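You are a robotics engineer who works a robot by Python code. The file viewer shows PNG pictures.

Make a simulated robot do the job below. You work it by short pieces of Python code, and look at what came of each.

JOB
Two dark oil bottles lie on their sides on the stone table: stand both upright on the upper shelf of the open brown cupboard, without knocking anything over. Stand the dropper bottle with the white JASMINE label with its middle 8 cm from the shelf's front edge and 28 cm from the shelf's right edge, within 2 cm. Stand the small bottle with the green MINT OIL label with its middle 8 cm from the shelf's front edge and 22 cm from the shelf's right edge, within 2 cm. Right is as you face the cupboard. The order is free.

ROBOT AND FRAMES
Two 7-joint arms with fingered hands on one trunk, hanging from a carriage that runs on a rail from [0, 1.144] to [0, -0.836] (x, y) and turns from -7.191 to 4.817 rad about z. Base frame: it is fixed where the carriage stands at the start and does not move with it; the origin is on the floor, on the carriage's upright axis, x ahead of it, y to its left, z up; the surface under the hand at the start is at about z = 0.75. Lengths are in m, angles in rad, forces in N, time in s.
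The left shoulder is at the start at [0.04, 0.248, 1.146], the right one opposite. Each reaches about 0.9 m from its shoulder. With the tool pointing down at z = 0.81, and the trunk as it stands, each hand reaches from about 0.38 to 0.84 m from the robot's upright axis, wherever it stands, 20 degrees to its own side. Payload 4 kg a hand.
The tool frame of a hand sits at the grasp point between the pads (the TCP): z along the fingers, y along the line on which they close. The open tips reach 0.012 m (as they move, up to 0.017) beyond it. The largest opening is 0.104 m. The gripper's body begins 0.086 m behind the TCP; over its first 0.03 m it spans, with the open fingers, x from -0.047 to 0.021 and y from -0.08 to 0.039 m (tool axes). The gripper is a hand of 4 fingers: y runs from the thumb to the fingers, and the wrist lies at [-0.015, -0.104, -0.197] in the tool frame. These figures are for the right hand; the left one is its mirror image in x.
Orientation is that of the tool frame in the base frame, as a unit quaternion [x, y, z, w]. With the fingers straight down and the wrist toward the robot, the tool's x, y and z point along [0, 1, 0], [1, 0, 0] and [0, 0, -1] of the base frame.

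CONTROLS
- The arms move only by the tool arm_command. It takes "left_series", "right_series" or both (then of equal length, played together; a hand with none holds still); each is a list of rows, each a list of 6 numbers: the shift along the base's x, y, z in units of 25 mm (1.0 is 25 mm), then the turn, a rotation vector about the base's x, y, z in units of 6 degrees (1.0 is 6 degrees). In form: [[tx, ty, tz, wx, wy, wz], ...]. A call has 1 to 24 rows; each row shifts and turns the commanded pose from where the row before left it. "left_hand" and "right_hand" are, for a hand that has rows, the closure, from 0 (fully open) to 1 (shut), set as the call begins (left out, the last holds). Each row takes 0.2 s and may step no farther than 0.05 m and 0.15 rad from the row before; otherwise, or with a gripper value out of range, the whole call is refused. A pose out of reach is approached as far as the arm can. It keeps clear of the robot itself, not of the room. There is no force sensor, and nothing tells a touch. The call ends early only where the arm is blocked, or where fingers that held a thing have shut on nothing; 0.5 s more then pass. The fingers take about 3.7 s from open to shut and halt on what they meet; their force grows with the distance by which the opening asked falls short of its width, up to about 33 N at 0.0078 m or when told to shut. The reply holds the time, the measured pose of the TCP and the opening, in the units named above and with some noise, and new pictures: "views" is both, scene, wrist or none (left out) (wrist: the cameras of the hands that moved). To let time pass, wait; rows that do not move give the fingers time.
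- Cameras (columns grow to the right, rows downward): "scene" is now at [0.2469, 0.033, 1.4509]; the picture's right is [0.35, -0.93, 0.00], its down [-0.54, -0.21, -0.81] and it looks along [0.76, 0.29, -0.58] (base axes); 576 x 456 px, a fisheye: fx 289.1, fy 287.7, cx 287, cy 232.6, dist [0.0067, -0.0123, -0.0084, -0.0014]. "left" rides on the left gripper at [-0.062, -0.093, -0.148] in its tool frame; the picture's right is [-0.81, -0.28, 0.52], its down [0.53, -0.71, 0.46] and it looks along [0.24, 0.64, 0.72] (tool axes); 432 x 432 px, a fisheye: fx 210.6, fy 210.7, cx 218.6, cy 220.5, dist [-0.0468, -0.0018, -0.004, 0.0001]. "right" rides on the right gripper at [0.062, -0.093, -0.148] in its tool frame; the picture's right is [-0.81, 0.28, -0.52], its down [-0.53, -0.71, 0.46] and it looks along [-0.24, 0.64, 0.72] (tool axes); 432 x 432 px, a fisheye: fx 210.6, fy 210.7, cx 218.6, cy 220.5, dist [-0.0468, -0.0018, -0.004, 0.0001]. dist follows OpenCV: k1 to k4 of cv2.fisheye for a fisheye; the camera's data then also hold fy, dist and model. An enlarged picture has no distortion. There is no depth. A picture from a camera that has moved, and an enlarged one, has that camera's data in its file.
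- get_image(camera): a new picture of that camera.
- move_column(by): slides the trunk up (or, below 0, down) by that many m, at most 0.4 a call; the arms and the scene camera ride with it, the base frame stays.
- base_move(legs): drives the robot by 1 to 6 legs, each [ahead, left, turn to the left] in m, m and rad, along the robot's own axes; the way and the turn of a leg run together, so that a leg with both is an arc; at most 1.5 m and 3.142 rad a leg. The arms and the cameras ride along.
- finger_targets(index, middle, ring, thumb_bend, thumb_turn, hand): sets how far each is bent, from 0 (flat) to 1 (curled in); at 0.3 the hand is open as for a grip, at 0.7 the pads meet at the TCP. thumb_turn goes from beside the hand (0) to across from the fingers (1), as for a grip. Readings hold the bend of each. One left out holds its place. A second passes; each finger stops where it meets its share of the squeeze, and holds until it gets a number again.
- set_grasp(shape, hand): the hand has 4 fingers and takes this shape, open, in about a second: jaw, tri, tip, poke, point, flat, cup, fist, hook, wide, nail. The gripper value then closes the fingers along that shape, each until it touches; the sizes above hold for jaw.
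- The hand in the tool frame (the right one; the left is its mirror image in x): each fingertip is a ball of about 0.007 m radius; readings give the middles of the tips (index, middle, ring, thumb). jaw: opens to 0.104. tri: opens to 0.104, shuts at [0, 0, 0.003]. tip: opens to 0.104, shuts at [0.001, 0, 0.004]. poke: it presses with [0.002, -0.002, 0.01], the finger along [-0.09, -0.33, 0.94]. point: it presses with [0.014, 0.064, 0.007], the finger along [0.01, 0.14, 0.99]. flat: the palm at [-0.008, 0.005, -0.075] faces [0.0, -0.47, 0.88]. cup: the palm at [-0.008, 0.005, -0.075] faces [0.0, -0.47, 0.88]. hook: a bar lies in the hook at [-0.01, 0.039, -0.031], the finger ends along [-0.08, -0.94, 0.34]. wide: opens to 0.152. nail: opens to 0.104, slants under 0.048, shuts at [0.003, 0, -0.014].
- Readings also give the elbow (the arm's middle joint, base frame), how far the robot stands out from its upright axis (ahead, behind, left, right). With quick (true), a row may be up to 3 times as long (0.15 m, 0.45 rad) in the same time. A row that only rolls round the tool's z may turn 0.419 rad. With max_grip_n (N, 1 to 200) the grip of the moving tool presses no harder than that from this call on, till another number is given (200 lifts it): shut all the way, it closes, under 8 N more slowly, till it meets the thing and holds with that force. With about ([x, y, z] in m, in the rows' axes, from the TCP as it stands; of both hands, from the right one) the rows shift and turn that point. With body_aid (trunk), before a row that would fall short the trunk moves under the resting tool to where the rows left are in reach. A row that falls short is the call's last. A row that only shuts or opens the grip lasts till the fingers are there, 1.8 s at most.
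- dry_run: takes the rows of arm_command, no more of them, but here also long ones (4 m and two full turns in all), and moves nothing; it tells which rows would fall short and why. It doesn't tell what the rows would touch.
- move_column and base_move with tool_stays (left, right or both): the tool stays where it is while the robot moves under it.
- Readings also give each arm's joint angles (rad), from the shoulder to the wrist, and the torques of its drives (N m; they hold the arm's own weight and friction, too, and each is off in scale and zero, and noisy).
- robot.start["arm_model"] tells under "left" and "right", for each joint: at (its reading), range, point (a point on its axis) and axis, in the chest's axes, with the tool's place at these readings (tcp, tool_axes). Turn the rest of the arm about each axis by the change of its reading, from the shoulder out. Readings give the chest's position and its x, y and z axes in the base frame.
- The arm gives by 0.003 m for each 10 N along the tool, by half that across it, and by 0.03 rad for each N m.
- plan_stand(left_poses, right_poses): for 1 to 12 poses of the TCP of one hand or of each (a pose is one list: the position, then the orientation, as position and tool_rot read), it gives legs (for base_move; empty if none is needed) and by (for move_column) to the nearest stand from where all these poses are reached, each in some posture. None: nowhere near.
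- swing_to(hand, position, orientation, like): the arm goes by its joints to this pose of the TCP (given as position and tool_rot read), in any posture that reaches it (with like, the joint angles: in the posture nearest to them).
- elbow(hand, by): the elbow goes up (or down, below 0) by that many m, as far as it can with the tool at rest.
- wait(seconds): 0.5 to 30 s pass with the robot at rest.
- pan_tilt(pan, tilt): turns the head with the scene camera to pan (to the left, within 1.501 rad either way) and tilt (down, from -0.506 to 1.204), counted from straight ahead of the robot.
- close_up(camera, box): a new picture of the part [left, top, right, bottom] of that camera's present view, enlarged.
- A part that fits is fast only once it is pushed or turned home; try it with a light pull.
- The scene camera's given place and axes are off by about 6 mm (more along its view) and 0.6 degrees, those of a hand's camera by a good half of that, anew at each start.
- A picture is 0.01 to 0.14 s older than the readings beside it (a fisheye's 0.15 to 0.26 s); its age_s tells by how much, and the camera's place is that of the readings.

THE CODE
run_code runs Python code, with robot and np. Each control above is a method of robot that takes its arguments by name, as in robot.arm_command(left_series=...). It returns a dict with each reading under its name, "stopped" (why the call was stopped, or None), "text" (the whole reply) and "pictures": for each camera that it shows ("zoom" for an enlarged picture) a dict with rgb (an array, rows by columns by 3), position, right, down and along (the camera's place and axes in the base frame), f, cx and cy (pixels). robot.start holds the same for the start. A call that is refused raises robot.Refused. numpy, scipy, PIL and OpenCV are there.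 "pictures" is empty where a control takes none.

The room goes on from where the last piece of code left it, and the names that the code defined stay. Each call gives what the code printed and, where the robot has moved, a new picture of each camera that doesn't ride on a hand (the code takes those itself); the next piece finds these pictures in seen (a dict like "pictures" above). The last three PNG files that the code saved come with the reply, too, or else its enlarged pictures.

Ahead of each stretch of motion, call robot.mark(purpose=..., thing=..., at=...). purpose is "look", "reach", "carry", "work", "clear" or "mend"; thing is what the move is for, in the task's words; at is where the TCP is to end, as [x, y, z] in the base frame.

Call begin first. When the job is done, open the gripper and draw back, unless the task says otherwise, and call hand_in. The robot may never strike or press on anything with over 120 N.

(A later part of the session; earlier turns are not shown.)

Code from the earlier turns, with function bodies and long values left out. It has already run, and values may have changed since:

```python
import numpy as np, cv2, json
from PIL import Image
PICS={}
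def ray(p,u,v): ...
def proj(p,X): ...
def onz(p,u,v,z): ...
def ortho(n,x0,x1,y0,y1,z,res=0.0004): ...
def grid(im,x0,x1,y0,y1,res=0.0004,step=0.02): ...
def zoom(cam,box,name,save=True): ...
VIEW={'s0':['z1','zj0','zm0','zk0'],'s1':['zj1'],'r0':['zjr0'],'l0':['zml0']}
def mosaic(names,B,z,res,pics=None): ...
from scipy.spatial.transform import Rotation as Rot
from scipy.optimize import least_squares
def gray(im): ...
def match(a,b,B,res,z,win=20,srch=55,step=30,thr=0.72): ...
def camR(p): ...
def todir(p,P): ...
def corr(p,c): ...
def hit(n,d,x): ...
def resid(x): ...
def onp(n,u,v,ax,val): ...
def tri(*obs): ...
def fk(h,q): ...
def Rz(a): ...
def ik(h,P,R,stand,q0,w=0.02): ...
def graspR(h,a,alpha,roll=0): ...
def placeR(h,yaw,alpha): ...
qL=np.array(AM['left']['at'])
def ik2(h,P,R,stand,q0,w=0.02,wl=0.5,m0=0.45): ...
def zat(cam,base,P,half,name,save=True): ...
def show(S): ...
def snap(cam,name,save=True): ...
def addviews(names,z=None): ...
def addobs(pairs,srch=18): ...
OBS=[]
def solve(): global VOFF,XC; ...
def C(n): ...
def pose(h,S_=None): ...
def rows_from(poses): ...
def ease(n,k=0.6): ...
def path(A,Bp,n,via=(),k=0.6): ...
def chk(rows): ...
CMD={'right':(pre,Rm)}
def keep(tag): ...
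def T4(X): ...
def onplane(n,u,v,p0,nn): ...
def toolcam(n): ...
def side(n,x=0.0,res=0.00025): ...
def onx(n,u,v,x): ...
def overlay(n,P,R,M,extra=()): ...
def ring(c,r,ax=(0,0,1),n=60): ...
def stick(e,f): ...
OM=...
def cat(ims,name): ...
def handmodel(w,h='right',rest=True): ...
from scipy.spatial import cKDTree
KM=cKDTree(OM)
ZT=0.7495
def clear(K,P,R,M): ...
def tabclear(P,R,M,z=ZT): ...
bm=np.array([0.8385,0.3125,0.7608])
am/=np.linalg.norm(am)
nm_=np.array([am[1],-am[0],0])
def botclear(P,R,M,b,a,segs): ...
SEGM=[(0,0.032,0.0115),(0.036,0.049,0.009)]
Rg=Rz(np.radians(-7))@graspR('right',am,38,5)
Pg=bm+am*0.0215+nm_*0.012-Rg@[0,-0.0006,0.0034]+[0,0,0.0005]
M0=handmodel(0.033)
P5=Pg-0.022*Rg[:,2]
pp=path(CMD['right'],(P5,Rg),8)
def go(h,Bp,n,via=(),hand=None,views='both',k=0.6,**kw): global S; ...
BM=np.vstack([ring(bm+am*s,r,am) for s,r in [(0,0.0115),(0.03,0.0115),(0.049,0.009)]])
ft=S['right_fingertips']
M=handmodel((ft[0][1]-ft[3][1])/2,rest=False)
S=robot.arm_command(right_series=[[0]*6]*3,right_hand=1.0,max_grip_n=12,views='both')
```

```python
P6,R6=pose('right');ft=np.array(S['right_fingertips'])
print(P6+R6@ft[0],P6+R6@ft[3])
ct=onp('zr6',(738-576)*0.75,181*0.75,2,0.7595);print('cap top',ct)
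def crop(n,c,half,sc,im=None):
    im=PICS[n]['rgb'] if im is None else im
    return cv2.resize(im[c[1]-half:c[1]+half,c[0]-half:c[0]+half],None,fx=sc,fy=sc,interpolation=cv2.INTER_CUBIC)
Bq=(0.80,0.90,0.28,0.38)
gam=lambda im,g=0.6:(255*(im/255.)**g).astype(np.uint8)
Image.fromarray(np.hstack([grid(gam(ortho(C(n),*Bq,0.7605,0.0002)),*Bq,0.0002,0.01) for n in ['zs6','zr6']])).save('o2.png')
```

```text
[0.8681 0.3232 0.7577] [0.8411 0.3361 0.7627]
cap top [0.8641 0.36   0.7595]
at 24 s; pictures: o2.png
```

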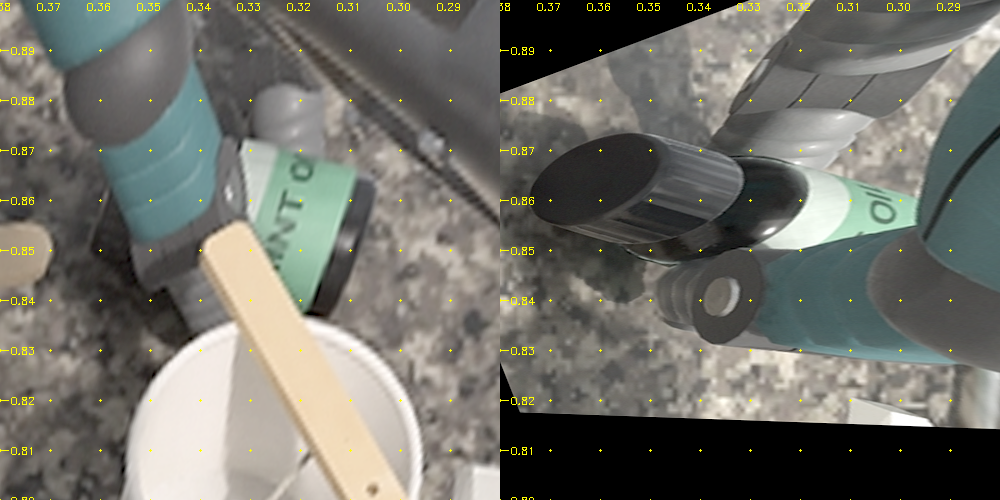

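```python
robot.mark(purpose='carry',thing='small bottle with the green MINT OIL label',at=[-0.21,-1.33,0.44])
Pl=CMD['right'][0]+np.array([0.005,0.035,0.11])
go('right',(Pl,Rg),9,via=[CMD['right'][0]+[0.018,0.012,0.05]]);keep('7')
zat('scene','s7',Pl,18,'zs7',False);zat('right','r7',Pl,45,'zr7',False)
cat([PICS['zs7']['rgb'],PICS['zr7']['rgb']],'o1.png')
qn=np.array(S['right_joint angles'])
for nm,P,R in [('down',[0.52,-0.22,1.0],Rz(-0.815)@Rg),('up0',[0.52,-0.22,1.0],placeR('right',0,38)),('up20',[0.52,-0.22,1.0],placeR('right',20,38)),('up40',[0.52,-0.2,1.0],placeR('right',40,38)),('up-20',[0.52,-0.3,1.0],placeR('right',-20,38)),('std',[0.52,-0.22,1.0],graspR('right',(0,1),0)),('std-20',[0.55,-0.25,1.0],graspR('right',(0.5,0.86),0))]:
    q,e,pts,mg=ik2('right',P,R,(0,0,1.147),qn);print(nm,q.round(2),round(e,3),pts[3].round(2),pts[5].round(2),round(mg,2))
```

```text
n 9 max step 0.020385358412151694 0.0
stopped None t 25.9 pos [0.8639 0.3657 0.8756] err [ 0.0006 -0.0006  0.0009] [ 0.11  0.24 -0.05] gap 0.0171 [[0.0013, 0.0136, 0.0043], [-0.0082, -0.0029, -0.0588], [-0.0249, -0.0044, -0.0656], [0.0, -0.0167, 0.0025]] [1.26, 1.045, -1.333, 0.848, -2.463, 1.639, -2.327]
down [ 2.09  0.23 -2.35  1.3  -1.2   1.94 -1.42] 0.0 [ 0.33 -0.3   1.29] [ 0.6  -0.1   1.17] 0.07
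up0 [ 2.17  0.6  -2.27  2.26 -2.17  1.75  0.35] 0.0 [ 0.28 -0.41  1.29] [ 0.36 -0.12  1.11] 0.25
up20 [ 2.03  0.95 -2.17  2.41 -2.57  1.59 -0.04] 0.001 [ 0.23 -0.5   1.22] [ 0.33 -0.18  1.11] 0.1
up40 [ 1.98  1.18 -2.13  2.44 -2.71  1.22 -0.37] 0.001 [ 0.18 -0.54  1.19] [ 0.33 -0.23  1.11] 0.07
up-20 [ 2.19  0.63 -2.35  2.15 -2.01  1.84  0.46] 0.0 [ 0.28 -0.42  1.29] [ 0.4  -0.15  1.11] 0.17
std [ 1.29  1.05 -1.11  2.14 -2.13  1.49 -2.13] 0.0 [ 0.22 -0.52  1.11] [ 0.42 -0.24  1.2 ] 0.37
std-20 [ 1.81  0.96 -1.71  2.   -2.07  1.56 -1.58] 0.0 [ 0.25 -0.5   1.19] [ 0.45 -0.21  1.2 ] 0.45
at 26 s; pictures: scene, o1.png
```

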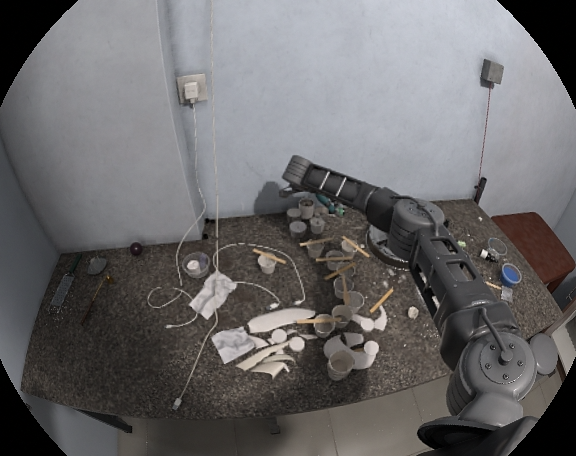

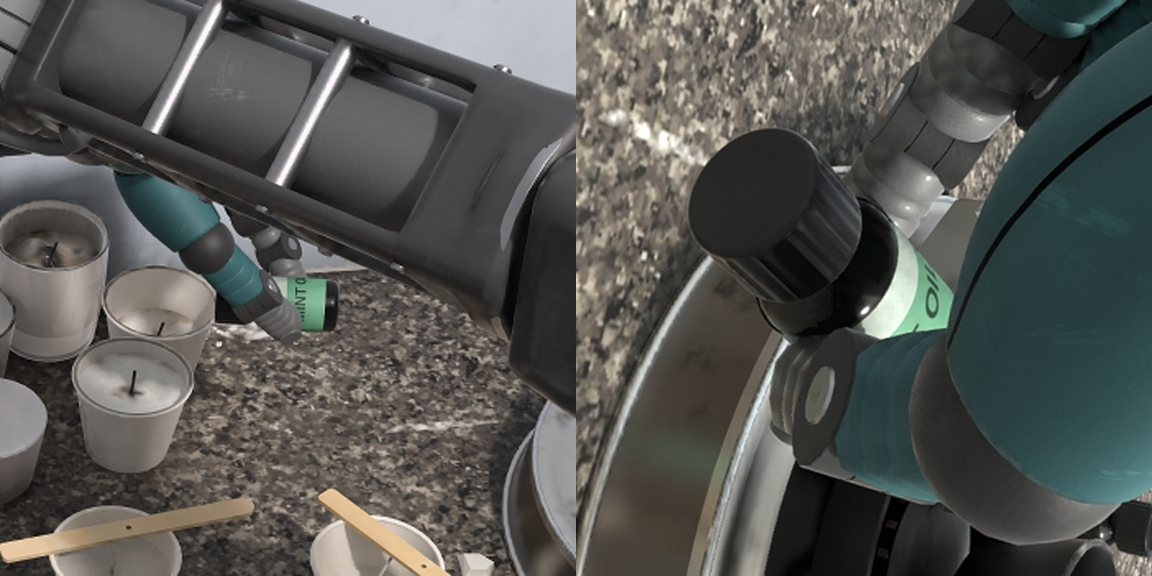

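```python
P7,R7=pose('right')
print('jas tip',tri(('zj0',262,318),('zj1',408,225),('zjr0',185,280)))
def fitring(obs,x0):
    def f(x):
        return [np.linalg.norm(onp(n,u,v,2,x[2])[:2]-x[:2])-x[3] for n,pts in obs for u,v in pts]
    s=least_squares(f,x0);return s.x,np.abs(s.fun).max()
rim,e=fitring([('zjr0',[(194,175),(265,93),(373,205),(297,286),(215,245),(345,131),(348,262)]),('zj0',[(211,162),(275,108),(367,303),(255,252),(345,131)]),('zj1',[(257,213),(291,249),(433,110),(398,74)])],[0.68,-0.245,0.8,0.042]);print(rim,e)
gel,e=fitring([('zj0',[(179,432),(255,359),(436,560),(370,420),(212,520)]),('zj1',[(409,290),(455,348),(540,146),(455,195),(540,305)]),('zjr0',[(122,324),(3,420),(230,388)])],[0.57,-0.23,0.78,0.045]);print(gel,e)
Bq=(0.60,0.72,-0.27,-0.15)
Image.fromarray(np.hstack([grid(gam(ortho(C(n),*Bq,0.764,0.0002),0.75),*Bq,0.0002,0.01) for n in ['zj0','zj1','zjr0']])).save('o2.png')
Image.fromarray(PICS['s3_5']['rgb']).save('o1.png')
```

```text
jas tip (array([ 0.63  , -0.2327,  0.7634]), [0.0001, 0.0004, 0.0005])
[ 0.68   -0.2511  0.7927  0.0462] 0.001941587185729024
[ 0.5485 -0.2306  0.7932  0.047 ] 0.0025313110970689653
at 26 s; pictures: o2.png, o1.png
```

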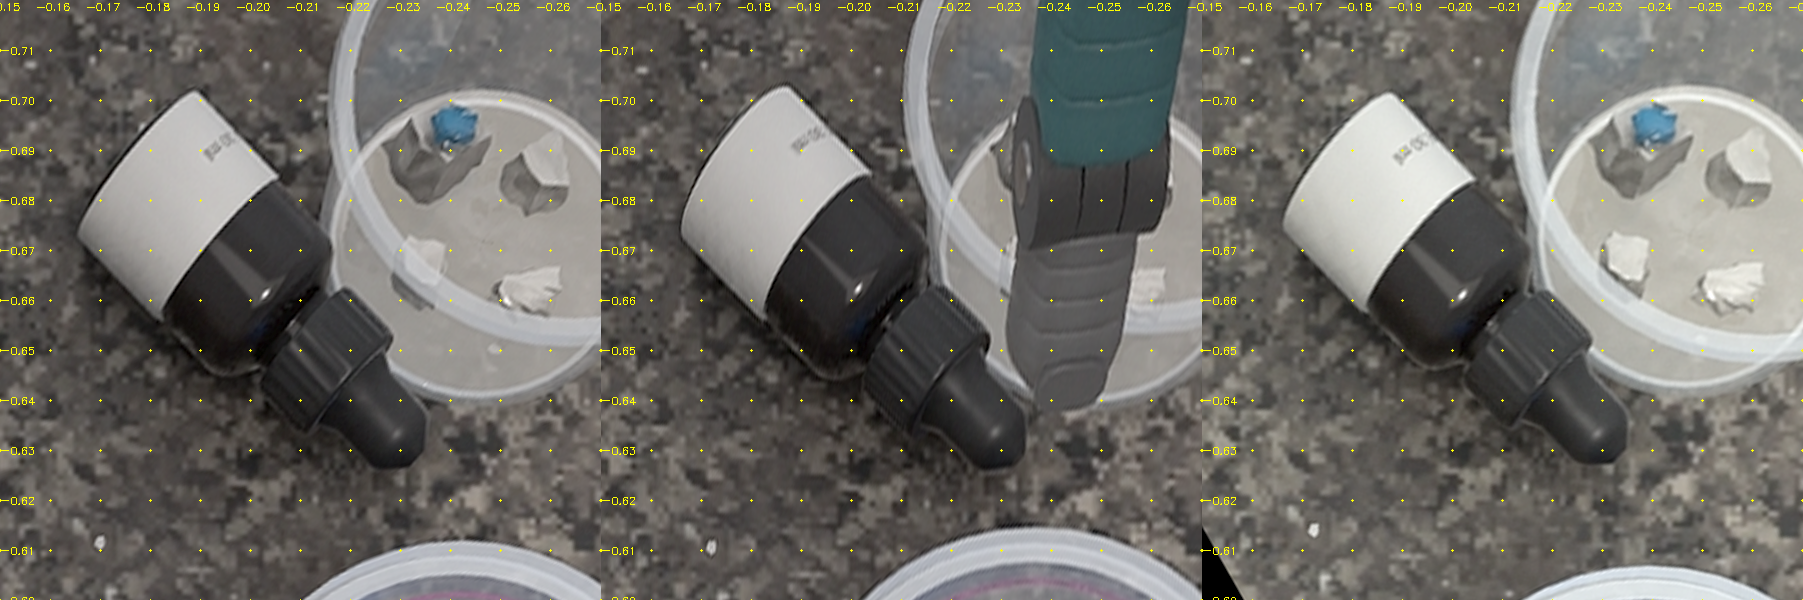

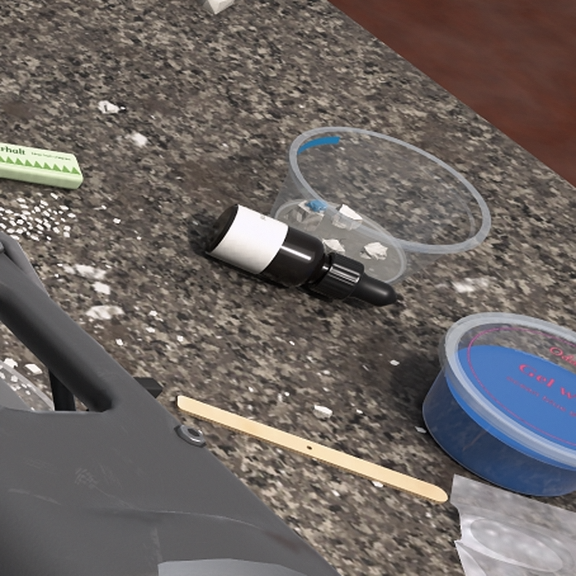

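```python
rim,e=fitring([('s3_5',[(289,160),(335,126),(491,219),(440,253),(420,148),(340,219)]),('zjr0',[(194,175),(265,93),(373,205),(297,286),(345,131),(348,262)]),('zj0',[(211,162),(275,108),(367,303),(345,131)]),('zj1',[(257,213),(291,249),(433,110),(398,74)])],[0.68,-0.245,0.8,0.042]);print(rim,e)
print('tip',tri(('zj0',263,320),('zj1',410,224),('zjr0',186,281),('s3_5',397,298)))
bj=np.array([0.6905,-0.1755,0.7645]);aj=np.array([-0.0615,-0.0575,0]);aj/=np.linalg.norm(aj);nj=np.array([-aj[1],aj[0],0]);print(aj,nj)
SEGJ=[(0,0.046,0.015),(0.051,0.065,0.0105),(0.065,0.084,0.0068)]
def bmodel(b,a,L):return np.vstack([ring(b+a*s,r,a) for s,r in L])
LJ=[(0,0.015),(0.042,0.015),(0.052,0.0105),(0.064,0.0105),(0.079,0.006)]
OJ=np.vstack([ring([rim[0],rim[1],rim[2]],rim[3],n=200)]+[ring([rim[0],rim[1],ZT+(rim[2]-ZT)*k],0.032+0.011*k,n=120) for k in np.linspace(0,1,12)]+[ring(gel[:3],gel[3],n=200)])
KJ=cKDTree(OJ)
cat([overlay(n,None,None,[],np.vstack([OJ[:320],bmodel(bj,aj,LJ)])) for n in ['zj0','zjr0','s3_5']],'o1.png')
for w0 in [0.027,0.035]:
  M0=handmodel(w0,'left');M1=handmodel(0.020,'left')
  for al in [-30,-20,-10,0,20]:
    out=[]
    for roll in [0,10]:
      for s in [0.011,0.015]:
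        R=graspR('left',aj,al,roll)
        P=bj+aj*s-nj*(w0-0.022-0.003)-R@[0,-0.0006,0.0034]
        out.append((roll,s,round(float(min(clear(KJ,P,R,M0)[0],clear(KJ,P,R,M1)[0])),4),round(float(tabclear(P,R,M0)),4)))
    print(w0,al,out)
for st in [(-0.1,-0.45,1.147),(-0.2,-0.45,1.147),(-0.1,-0.7,1.147),(-0.3,-0.3,1.147)]:
  for P,R in [(bj+aj*0.012,graspR('left',aj,-20,8)),([0.645,-0.14,0.765],graspR('left',aj,40))]:
    q,e,pts,mg=ik2('left',P,R,st,qL);print(st,q.round(2),round(e,3),pts[3].round(2),pts[5].round(2),round(mg,2))
Bq=(0.5,0.8,-0.3,0.0)
Image.fromarray(grid(mosaic([C(n) for n in VIEW['r0']],Bq,ZT,0.0004),*Bq)).save('o2.png')
```

```text
[ 0.6788 -0.2506  0.7949  0.046 ] 0.0021649855637190032
tip (array([ 0.6288, -0.2329,  0.7646]), [0.0003, 0.0006, 0.0006, 0.0002])
[-0.7305 -0.683   0.    ] [ 0.683  -0.7305  0.    ]
0.027 -30 [(0, 0.011, 0.0084, 0.0077), (0, 0.015, 0.0048, 0.0077), (10, 0.011, 0.0077, 0.0032), (10, 0.015, 0.0042, 0.0032)]
0.027 -20 [(0, 0.011, 0.0037, 0.0077), (0, 0.015, -0.0001, 0.0077), (10, 0.011, 0.0041, 0.0033), (10, 0.015, 0.0004, 0.0033)]
0.027 -10 [(0, 0.011, -0.0014, 0.0076), (0, 0.015, -0.0052, 0.0076), (10, 0.011, 0.0002, 0.0033), (10, 0.015, -0.0034, 0.0033)]
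0.027 0 [(0, 0.011, -0.0065, 0.0076), (0, 0.015, -0.0082, 0.0076), (10, 0.011, -0.0036, 0.0033), (10, 0.015, -0.0067, 0.0033)]
0.027 20 [(0, 0.011, -0.0073, 0.0076), (0, 0.015, -0.008, 0.0076), (10, 0.011, -0.0074, 0.0033), (10, 0.015, -0.008, 0.0033)]
0.035 -30 [(0, 0.011, 0.0095, 0.0081), (0, 0.015, 0.0059, 0.0081), (10, 0.011, 0.0085, 0.002), (10, 0.015, 0.0051, 0.002)]
0.035 -20 [(0, 0.011, 0.0048, 0.0081), (0, 0.015, 0.0013, 0.0081), (10, 0.011, 0.0052, 0.0021), (10, 0.015, 0.0018, 0.0021)]
0.035 -10 [(0, 0.011, 0.0001, 0.0081), (0, 0.015, -0.0036, 0.0081), (10, 0.011, 0.0017, 0.0021), (10, 0.015, -0.0019, 0.0021)]
0.035 0 [(0, 0.011, -0.005, 0.008), (0, 0.015, -0.0077, 0.008), (10, 0.011, -0.0021, 0.0021), (10, 0.015, -0.0056, 0.0021)]
0.035 20 [(0, 0.011, -0.0075, 0.0079), (0, 0.015, -0.007, 0.0079), (10, 0.011, -0.0072, 0.0021), (10, 0.015, -0.0074, 0.0021)]
(-0.1, -0.45, 1.147) [ 0.66  0.69 -0.71  1.32  1.32 -0.79 -0.11] 0.0 [0.39 0.2  0.95] [ 0.65 -0.03  0.93] 1.09
(-0.1, -0.45, 1.147) [ 0.88  0.75 -1.32  1.76  0.12 -1.29  0.58] 0.0 [0.41 0.2  0.99] [ 0.49 -0.14  0.93] 0.72
(-0.2, -0.45, 1.147) [ 0.48  0.84 -0.52  1.41  1.48 -0.84 -0.29] 0.0 [0.36 0.16 0.96] [ 0.65 -0.03  0.93] 1.11
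(-0.2, -0.45, 1.147) [ 0.74  1.03 -1.22  1.93  0.12 -1.17  0.57] 0.0 [0.38 0.18 1.01] [ 0.49 -0.14  0.93] 0.58
(-0.1, -0.7, 1.147) [ 0.37  1.13 -0.63  1.57  1.48 -0.56  0.04] 0.0 [0.44 0.23 1.01] [ 0.65 -0.03  0.93] 0.94
(-0.1, -0.7, 1.147) [ 0.71  1.09 -1.21  1.97  0.12 -1.34  0.74] 0.0 [0.46 0.2  1.02] [ 0.49 -0.14  0.93] 0.54
(-0.3, -0.3, 1.147) [ 0.55  0.74 -0.45  1.24  1.52 -1.02 -0.53] 0.0 [0.32 0.08 0.95] [ 0.65 -0.03  0.93] 0.99
(-0.3, -0.3, 1.147) [ 0.73  1.08 -1.19  1.9   0.16 -0.97  0.45] 0.0 [0.31 0.15 1.02] [ 0.49 -0.14  0.93] 0.61
at 26 s; pictures: o1.png, o2.png
```

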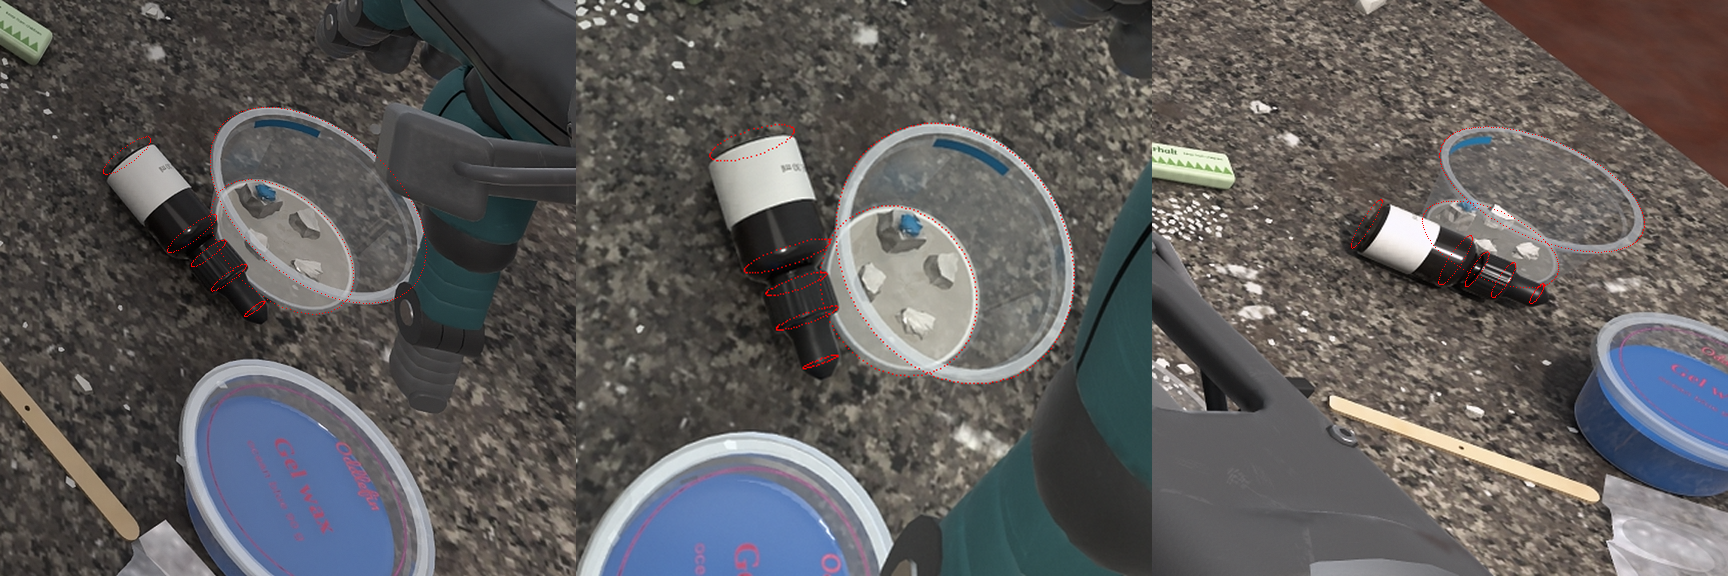

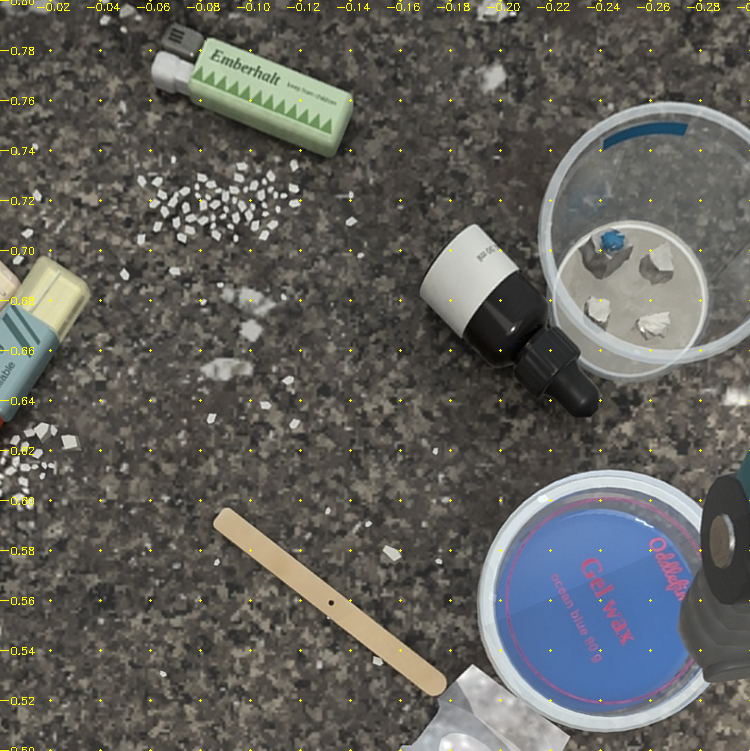

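```python
def chest(S_=None):
    S_=S_ or S;return np.array(S_['chest position']),np.array(S_['chest axes']).T
def stand():
    c,R=chest();return (c[1],np.arctan2(R[1,0],R[0,0]),c[2])
for a in [(0.95,0.31),(0.7,0.7)]:
  for al in [0,-20]:
    q,e,pts,mg=ik2('right',[0.53,-0.33,0.97],graspR('right',a,al),(0,0,1.147),qn);print(a,al,q.round(2),round(e,3),pts[3].round(2),pts[5].round(2),round(mg,2))
hd=stand()[1]
Pc=Rz(hd)@[0.53,-0.33,0.97]+[0,stand()[0],0];Rcar=Rz(hd)@graspR('right',(0.7,0.7),-10)
rows=chk(rows_from(path(CMD['right'],(Pc,Rcar),15,via=[[0.80,0.44,0.97]])))
print(Pc,robot.dry_run(right_series=rows)['text'])
```

```text
(0.95, 0.31) 0 [ 2.12  0.87 -2.18  1.9  -1.83  1.68 -0.96] 0.0 [ 0.24 -0.48  1.25] [ 0.48 -0.24  1.17] 0.33
(0.95, 0.31) -20 [ 2.07  1.09 -2.12  2.14 -2.13  1.57 -0.72] 0.0 [ 0.2  -0.52  1.22] [ 0.42 -0.26  1.15] 0.38
(0.7, 0.7) 0 [ 1.93  1.1  -1.93  2.04 -2.08  1.56 -1.41] 0.0 [ 0.21 -0.52  1.2 ] [ 0.45 -0.27  1.17] 0.44
(0.7, 0.7) -20 [ 1.19  1.32 -1.15  2.19 -2.29  1.4  -1.36] 0.0 [ 0.14 -0.56  1.12] [ 0.4  -0.31  1.15] 0.32
n 15 max step 0.04702768715529223 0.10010559130133401
[0.6034 0.6784 0.97  ] every row is in reach
right fingertips at the last pose, as now bent (base frame): [[0.617, 0.68, 0.966], [0.6, 0.659, 1.027], [0.6, 0.641, 1.03], [0.586, 0.678, 0.967]]
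at 26 s; pictures: scene
```

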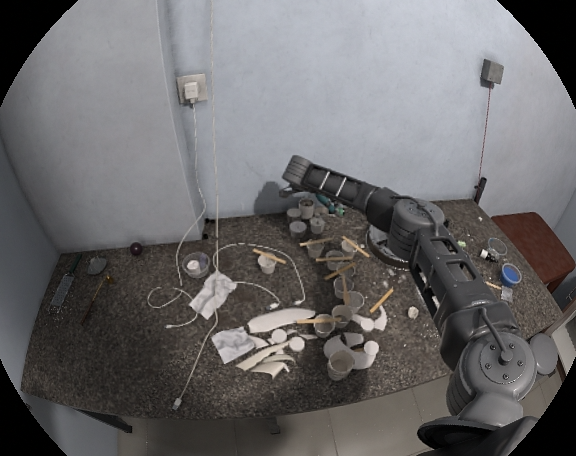

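```python
go('right',(Pc,Rcar),16,via=[[0.80,0.44,0.97]],views=None);print(S['right_elbow'])
if S['stopped'] is None and S['right_finger_gap']>0.012:
    robot.mark(purpose='reach',thing='dropper bottle with the white JASMINE label',at=[0.683,-0.183,0.767])
    h0=S['robot x, y, heading'][2];h1=-0.45;dy=-0.12-0.518
    S=robot.base_move(legs=[[0,0,h1-h0],[dy*np.sin(h1),dy*np.cos(h1),0]]);show(S);keep('8a')
```

```text
n 16 max step 0.044202313435772966 0.09320636820134606
stopped None t 29.6 pos [0.6011 0.6782 0.9693] err [-0.0023 -0.0002 -0.0007] [-0.27  0.17 -0.08] gap 0.0173 [[0.0013, 0.0136, 0.0043], [-0.0082, -0.0029, -0.0588], [-0.0249, -0.0044, -0.0656], [0.0007, -0.0169, 0.0033]] [1.258, 1.215, -1.176, 2.131, -2.267, 1.613, -1.466]
[0.5164, 0.2769, 1.1145]
stopped None
time_s 36.9
left_position [0.6374, -0.1088, 0.9585]
left_tool_rot [0.842, 0.54, 0.0, 0.001]
left_finger_gap 0.1037
left_fingertips [[-0.0064, 0.0581, 0.0028], [0.0109, 0.0596, 0.0044], [0.0271, 0.0595, -0.0002], [-0.0007, -0.059, 0.0009]]
left_joint angles [0.984, 0.99, -0.836, 1.941, 0.901, -1.419, 0.763]
right_position [0.3408, -0.635, 0.9695]
right_tool_rot [0.981, 0.174, 0.084, -0.018]
right_finger_gap 0.0165
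right_fingertips [[0.0013, 0.0136, 0.0043], [-0.0082, -0.0029, -0.0588], [-0.0249, -0.0044, -0.0656], [-0.0006, -0.0176, 0.003]]
right_joint angles [1.258, 1.215, -1.176, 2.131, -2.265, 1.613, -1.466]
robot x, y, heading [-0.0006, -0.1154, -0.428]
chest position [0.0014, -0.1152, 1.1451]
at 37 s; pictures: scene
```

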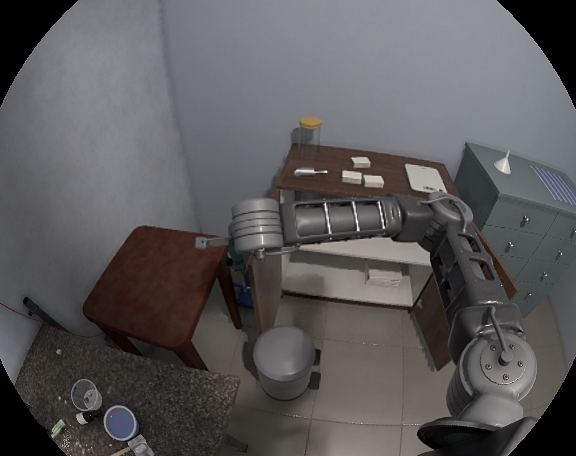

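```python
snap('scene','s8a',False)
zoom('scene',[245,130,455,340],'zc8');zoom('scene',[380,190,520,380],'zc8b',False)
VIEW['s8a']=[]
for i,Q in enumerate([[0.45,-0.35,.75],[0.68,-0.25,.75]]):
    zat('scene','s8a',Q,40,'s8a_%d'%i,False);VIEW['s8a'].append('s8a_%d'%i)
S=robot.pan_tilt(pan=0.15,tilt=0.8)
S=robot.set_grasp(shape='tip',hand='left')
CMD['left']=pose('left');CMD['right']=pose('right')
Rj=graspR('left',aj,-28,3)
Pj=bj+aj*0.0125-nj*0.001-Rj@[0,-0.0006,0.0034]
go('left',(Pj-0.065*Rj[:,2],Rj),11,hand=0.62);keep('8')
zat('scene','s8',Pj+[0,0,0.02],30,'zs8',False);zat('left','l8',Pj,50,'zl8',False)
ft=S['left_fingertips'];M=handmodel((ft[0][1]-ft[3][1])/2,'left',rest=False)
cat([overlay(n,*pose('left'),M,np.vstack([OJ[:320],bmodel(bj,aj,LJ)])) for n in ['zs8','zl8']],'o2.png')
```

```text
zc8 2.29 times; it has an f, cx and cy of its own (576, 576, 3)
n 11 max step 0.0227209354424867 0.09136415863080936
stopped None t 42.0 pos [ 0.7023 -0.1597  0.8259] err [-0.0001 -0.0002  0.0011] [ 0.31  0.15 -0.23] gap 0.0403 [[-0.001, 0.0269, 0.004], [0.009, -0.0047, -0.0471], [0.0251, -0.0067, -0.0548], [0.0003, -0.0279, 0.0027]] [0.82, 0.721, -0.719, 1.203, 1.553, -1.016, -0.168]
at 42 s; pictures: scene, zc8.png, o2.png
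```

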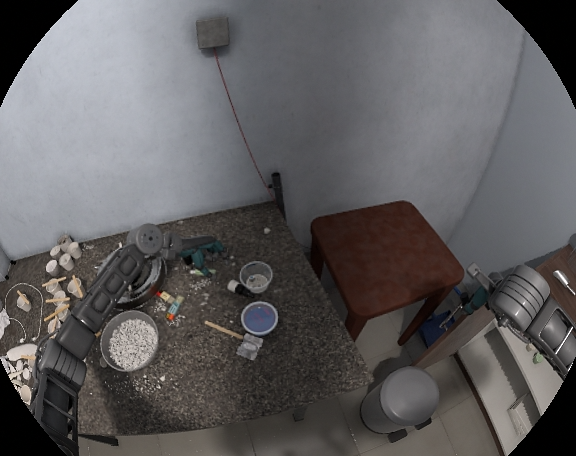

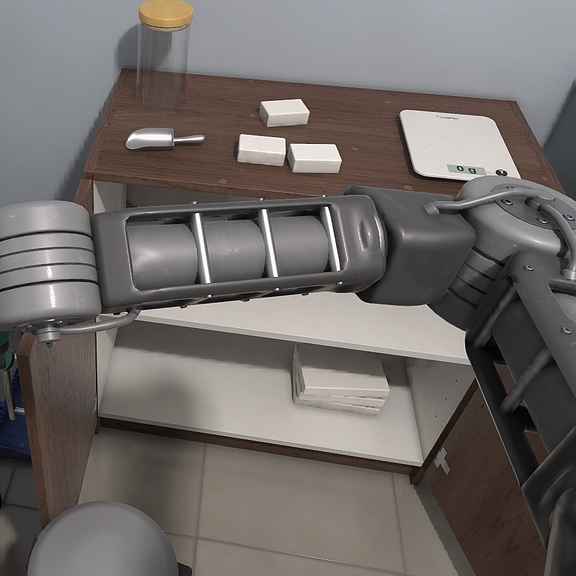

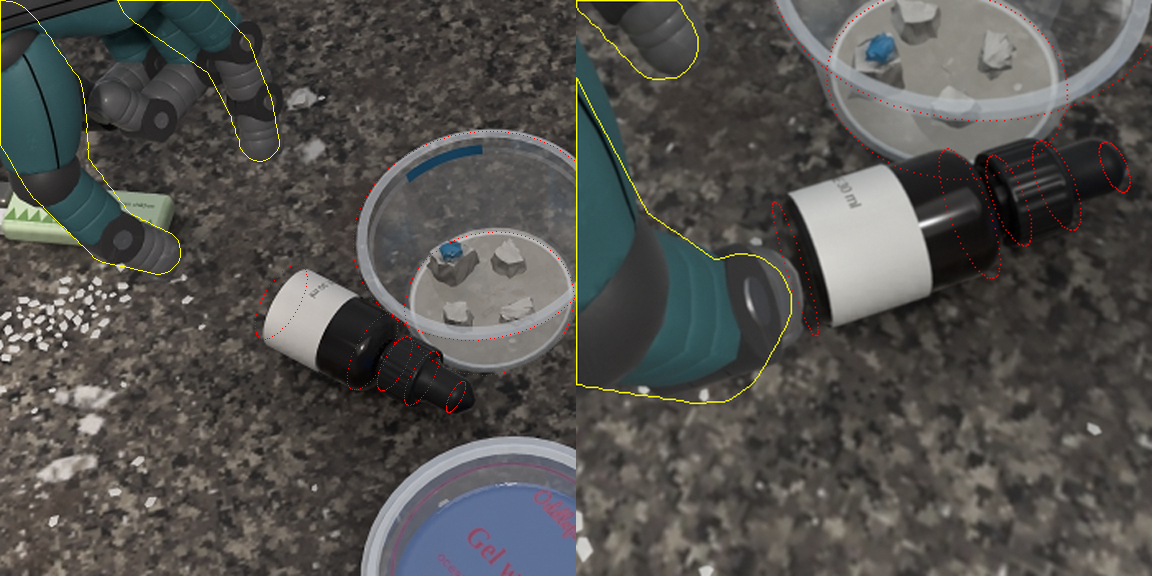

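```python
snap('left','l8',False);snap('scene','s8',False)
VIEW['s8']=['zs8'];VIEW['l8']=['zl8']
for i,Q in enumerate([[0.62,-0.1,.75],[0.77,-0.25,.75],[0.55,-0.12,.75]]):
    zat('left','l8',Q,48,'l8_%d'%i,False);VIEW['l8'].append('l8_%d'%i)
for i,Q in enumerate([[0.5,-0.1,.75],[0.5,-0.35,.75]]):
    zat('scene','s8',Q,40,'s8_%d'%i,False);VIEW['s8'].append('s8_%d'%i)
addviews(['s8','l8','s8a']);addobs([(a,b) for a in ['s0','r0'] for b in ['s8','l8','s8a']]+[('s8','l8'),('s8','s8a')]);solve()
print('tip',tri(('zj0',263,320),('zjr0',186,281),('s3_5',397,298),('zs8',473,405),('zl8',(1131-576)*.75,160*.75)))
cat([overlay(n,*pose('left'),M,np.vstack([OJ[:320],bmodel(bj,aj,LJ)])) for n in ['zs8','zl8']],'o2.png')
M0=handmodel(0.0274,'left')
for P,R in path(CMD['left'],(Pj,Rj),7):print(P,round(clear(KJ,P,R,M0)[0],4),round(botclear(P,R,M0,bj,aj,SEGJ),4),round(tabclear(P,R,M0),4))
```

```text
s0 s8 214 [ 0.0037 -0.0023 -0.0086]
s0 l8 88 [ 0.0077 -0.0024 -0.0086]
s0 s8a 388 [ 0.0042 -0.0025 -0.0086]
r0 s8 215 [ 0.0036 -0.0024 -0.0086]
r0 l8 93 [ 0.0075 -0.0028 -0.0086]
r0 s8a 417 [ 0.0044 -0.0023 -0.0086]
s8 l8 63 [ 0.0038 -0.0005  0.    ]
s8 s8a 212 [-0.0003  0.0003  0.    ]
[[-0.      0.0046 -0.0121 -0.0058  0.0073  0.0062]
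 [ 0.0045  0.0026  0.0024  0.0004 -0.0051 -0.0018]
 [-0.0019  0.0013  0.0038  0.004  -0.0003  0.002 ]] 0.7473893291330684 sd z 0.0006876807559677831
l0 [-0.0012  0.0006  0.0024  0.0036  0.0078  0.0022]
l8 [ 0.0014 -0.0005 -0.0024 -0.0035 -0.0081 -0.0023]
r0 [ 0.0002  0.0009  0.0001 -0.0002  0.0005 -0.0003]
r3 [-0.0002 -0.0002 -0.0005  0.0003 -0.0009  0.0001]
r4 [-0.0001 -0.0006  0.0004  0.0002  0.0003  0.0003]
s0 [ 0.0005  0.0001 -0.0004 -0.0007 -0.0001  0.0002]
s1 [-0.0003 -0.0001 -0.      0.0003 -0.0008 -0.0017]
s2 [-0.0001  0.0002 -0.0007 -0.0006  0.0004  0.0009]
s3 [0.0004 0.0003 0.0009 0.0007 0.0002 0.    ]
s4 [-0.0001 -0.0001 -0.      0.0003  0.0003  0.0007]
s8 [-0.0001 -0.0001  0.     -0.0004  0.0002  0.0003]
s8a [-0.0003 -0.0003  0.0002  0.0004 -0.0001 -0.0003]
tip (array([ 0.6287, -0.2343,  0.7628]), [0.0004, 0.001, 0.0006, 0.0015, 0.0008])
[ 0.7024 -0.1595  0.8248] 0.0379 0.0441 0.0638
[ 0.701  -0.1611  0.8209] 0.0339 0.0401 0.0599
[ 0.6985 -0.1639  0.8138] 0.0269 0.0329 0.0528
[ 0.6946 -0.1684  0.8027] 0.0172 0.0223 0.0416
[ 0.69   -0.1736  0.7897] 0.0108 0.0122 0.0287
[ 0.6861 -0.1781  0.7786] 0.0078 0.0063 0.0175
[ 0.6835 -0.181   0.7714] 0.0065 0.0044 0.0104
[ 0.6822 -0.1825  0.7675] 0.0056 0.0041 0.0065
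at 42 s; pictures: o2.png
```

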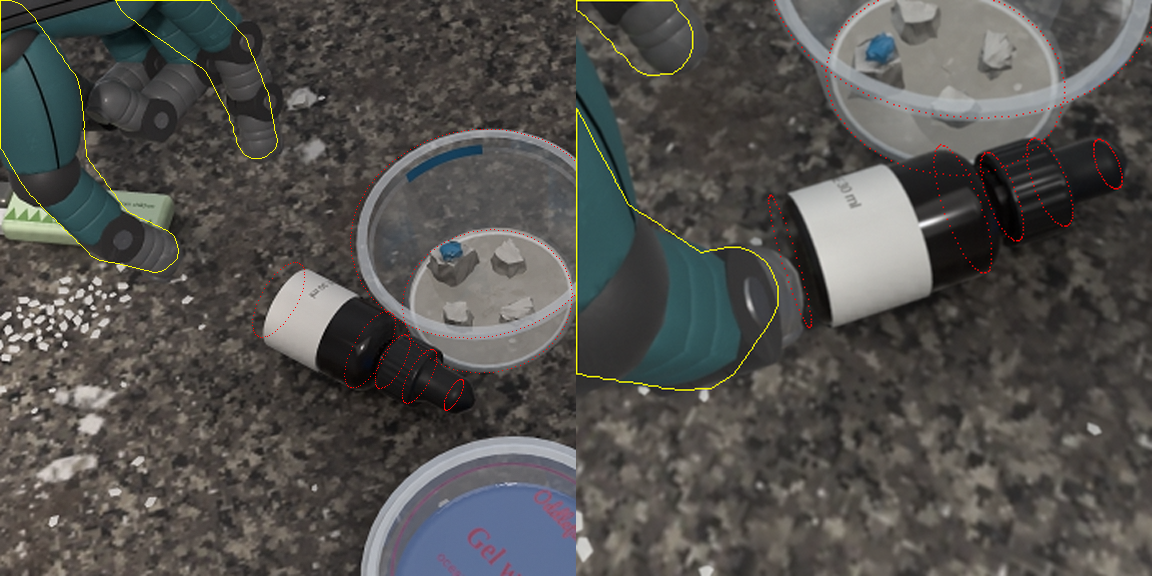

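```python
OBS_l8=[o for o in OBS if 'l8' in o[:2]];OBS=[o for o in OBS if 'l8' not in o[:2]];solve()
go('left',(Pj+[0,0,-0.001],Rj),7,views=None)
S=robot.arm_command(left_series=[[0]*6]*2,left_hand=1.0,max_grip_n=12,views='both');print(S['stopped'],S['left_finger_gap'],S['left_fingertips']);keep('9')
zat('scene','s9',Pj+[0,0,0.01],30,'zs9',False);zat('left','l9',Pj+aj*0.025,60,'zl9',False)
cat([PICS[n]['rgb'] for n in ['zs9','zl9']],'o2.png')
```

```text
[[-0.0004  0.0037 -0.0128 -0.0061  0.0068  0.0058]
 [ 0.0017  0.0032  0.0039  0.0033  0.003   0.0001]
 [-0.0018  0.0009  0.0025  0.004  -0.0004  0.0016]] 0.7489691517990191 sd z 0.00076825991638304
l0 [0.     0.0001 0.0001 0.0002 0.0002 0.    ]
r0 [-0.      0.0003  0.0001 -0.      0.0001 -0.0005]
r3 [-0.0002 -0.0005 -0.0003  0.0005 -0.0009  0.0003]
r4 [ 0.0002  0.0002  0.0002 -0.0003  0.0009  0.0002]
s0 [ 0.0003 -0.0001 -0.0002 -0.0007 -0.0002  0.0004]
s1 [-0.0002 -0.0001 -0.0003  0.0003 -0.0007 -0.0019]
s2 [ 0.0001 -0.0003 -0.0001 -0.0004  0.0003  0.0013]
s3 [0.0002 0.0006 0.0008 0.0008 0.0006 0.    ]
s4 [-0.0002 -0.0001 -0.0002  0.0001  0.0007  0.0008]
s8 [-0.0001  0.0001 -0.0001 -0.0004 -0.0002  0.0002]
s8a [-0.0002 -0.0001 -0.      0.0001 -0.0002 -0.0007]
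n 7 max step 0.01487139366763022 0.0
stopped None t 43.8 pos [ 0.681  -0.1817  0.7663] err [-0.0012  0.0008 -0.0002] [ 0.28  0.02 -0.09] gap 0.0403 [[-0.001, 0.0269, 0.004], [0.009, -0.0047, -0.0471], [0.0251, -0.0067, -0.0548], [0.0003, -0.0279, 0.0027]] [0.752, 0.672, -0.766, 1.185, 1.532, -0.904, -0.19]
None 0.0263 [[-0.0002, 0.0186, 0.004], [0.0089, -0.0042, -0.0542], [0.0254, -0.007, -0.0627], [0.0, -0.0194, 0.0019]]
at 46 s; pictures: scene, o2.png
```

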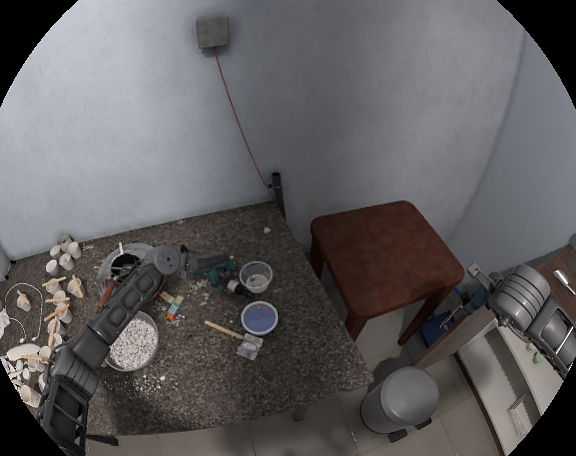

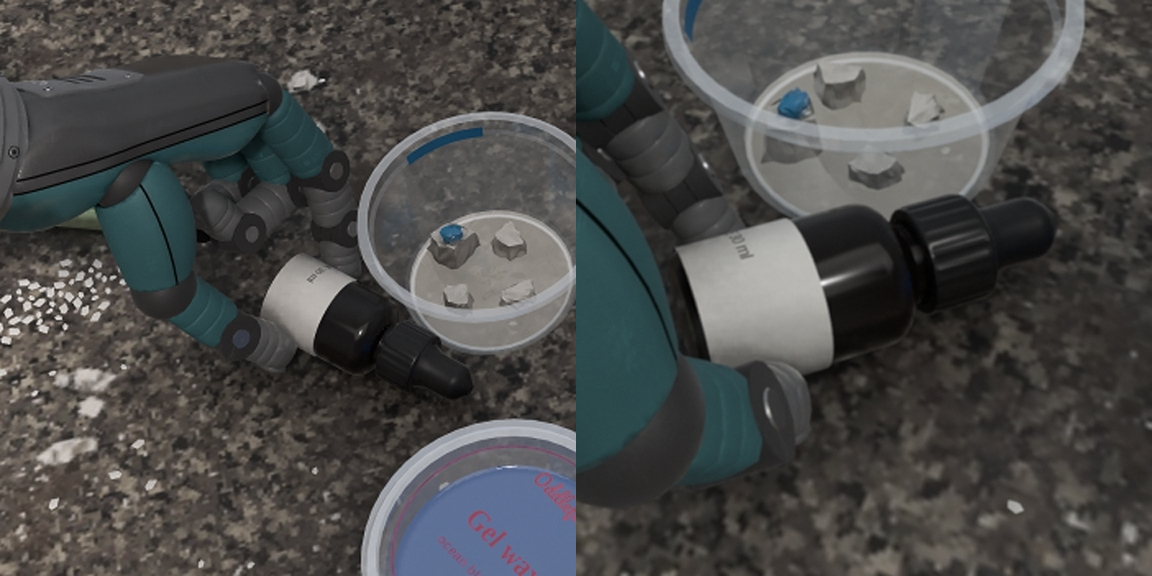

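```python
M0=handmodel(0.0284,'left')
for b2,rot in [([0.682,-0.125],0),([0.682,-0.130],-10),([0.68,-0.135],-15),([0.675,-0.13],-10)]:
    b2=np.array(b2+[0.7645]);a2=Rz(np.radians(rot))@aj;out=[]
    for t in np.linspace(0,1,6):
        R=graspR('left',a2,-28+68*t,3-3*t);P=b2+a2*(0.0125+0.017*t)-R@[0,-0.0006,0.0034]
        out.append(clear(KJ,P,R,M0)[0])
    print(b2,rot,np.array(out),ik2('left',P,R,stand(),np.array(S['left_joint angles']))[0])
```

```text
[ 0.682  -0.125   0.7645] 0 [0.0475 0.0403 0.0313 0.0223 0.0138 0.0065] [ 0.6926  0.6689 -1.0376  1.717   0.0416 -1.2649  0.3721]
[ 0.682  -0.13    0.7645] -10 [0.0389 0.0323 0.0251 0.0184 0.0132 0.0105] [ 0.6111  0.7202 -0.9558  1.7747  0.0845 -1.1171  0.2099]
[ 0.68   -0.135   0.7645] -15 [0.0321 0.026  0.0202 0.0151 0.0119 0.0115] [ 0.5766  0.7398 -0.9212  1.7967  0.1199 -1.0475  0.1243]
[ 0.675  -0.13    0.7645] -10 [0.0378 0.0316 0.025  0.0192 0.015  0.0135] [ 0.6016  0.7247 -0.958   1.7966  0.0753 -1.1305  0.2196]
at 46 s; pictures: none, as the robot has not moved
```

```python
b2=np.array([0.678,-0.131,0.7645]);Q=Rz(np.radians(-10));a2=Q@aj
P2=b2+Q@(CMD['left'][0]-bj)
robot.mark(purpose='carry',thing='dropper bottle with the white JASMINE label',at=list(P2))
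go('left',(P2+[0,0,0.0003],Q@Rj),7,via=[(CMD['left'][0]+P2)/2+[-0.006,0,0.008]]);keep('10')
zat('scene','s10',P2+a2*0.03,30,'zs10',False);zat('left','l10',P2+a2*0.025,60,'zl10',False)
cat([overlay(n,None,None,[],np.vstack([OJ[:320],bmodel(b2,a2,LJ)])) for n in ['zs10','zl10']],'o2.png')
```

```text
n 7 max step 0.010839635653543303 0.03939606633240902
stopped None t 47.3 pos [ 0.6677 -0.1375  0.7676] err [-0.0009 -0.001   0.0008] [-0.03 -0.21  0.02] gap 0.0266 [[-0.0003, 0.0187, 0.0031], [0.009, -0.0034, -0.0588], [0.025, -0.0049, -0.0658], [0.0, -0.0194, 0.0019]] [0.724, 0.723, -0.707, 1.161, 1.674, -1.054, -0.447]
at 47 s; pictures: scene, o2.png
```

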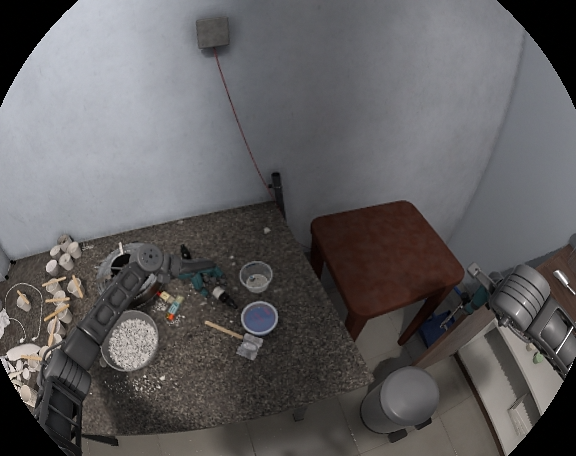

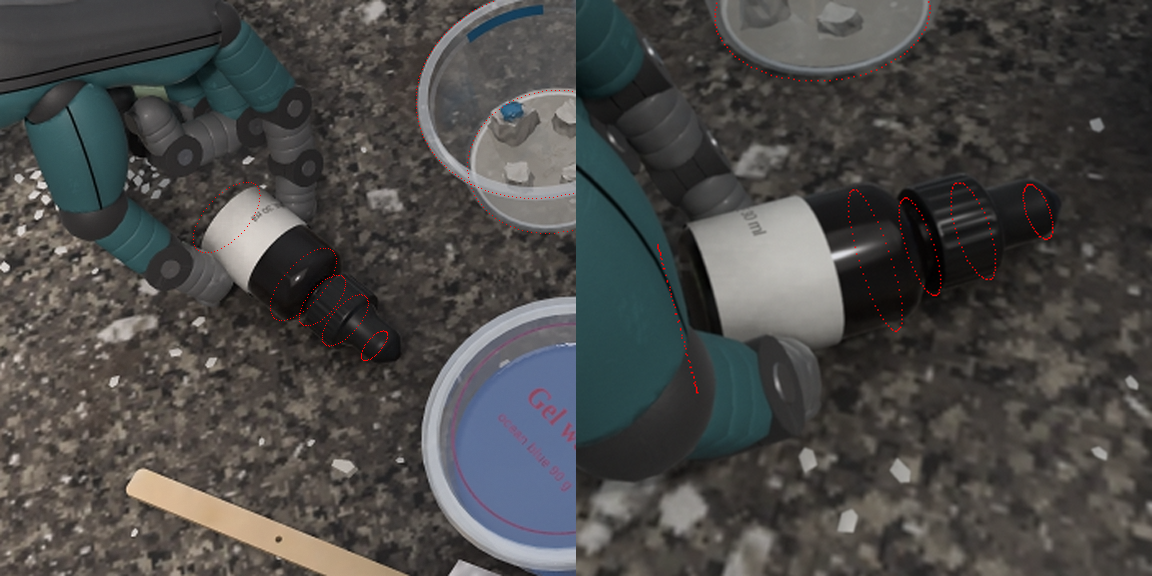

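```python
b2=b2+a2*0.002
n2=np.array([-a2[1],a2[0],0])
R2=graspR('left',a2,39,0);P2=b2+a2*0.027+n2*0.0005-R2@[0,-0.0004,0.003]+[0,0,-0.0005]
robot.mark(purpose='reach',thing='dropper bottle with the white JASMINE label',at=list(P2))
rows=chk([[0]*6]*2+rows_from(path(CMD['left'],(P2,R2),13)))
S=robot.arm_command(left_series=rows,left_hand=0.58,views='both');CMD['left']=(P2,R2);keep('11')
print(S['stopped'],pose('left')[0]-P2,S['left_finger_gap'],S['left_fingertips'],S['left_joint angles'])
zat('scene','s11',P2+a2*0.01,30,'zs11',False);zat('left','l11',P2+a2*0.015,60,'zl11',False)
ft=S['left_fingertips'];M=handmodel((ft[0][1]-ft[3][1])/2,'left',rest=False)
cat([overlay(n,*pose('left'),M,np.vstack([OJ[:320],bmodel(b2,a2,LJ)])) for n in ['zs11','zl11']],'o2.png')
```

```text
n 15 max step 0.002457909480690487 0.14352567625382587
None [-0.0006  0.0001 -0.0002] 0.0441 [[0.0008, 0.0289, 0.0029], [0.0095, -0.0043, -0.0487], [0.0246, -0.0067, -0.0561], [0.0008, -0.0293, 0.0032]] [0.682, 0.766, -1.058, 1.787, 0.126, -1.107, 0.288]
at 52 s; pictures: scene, o2.png
```

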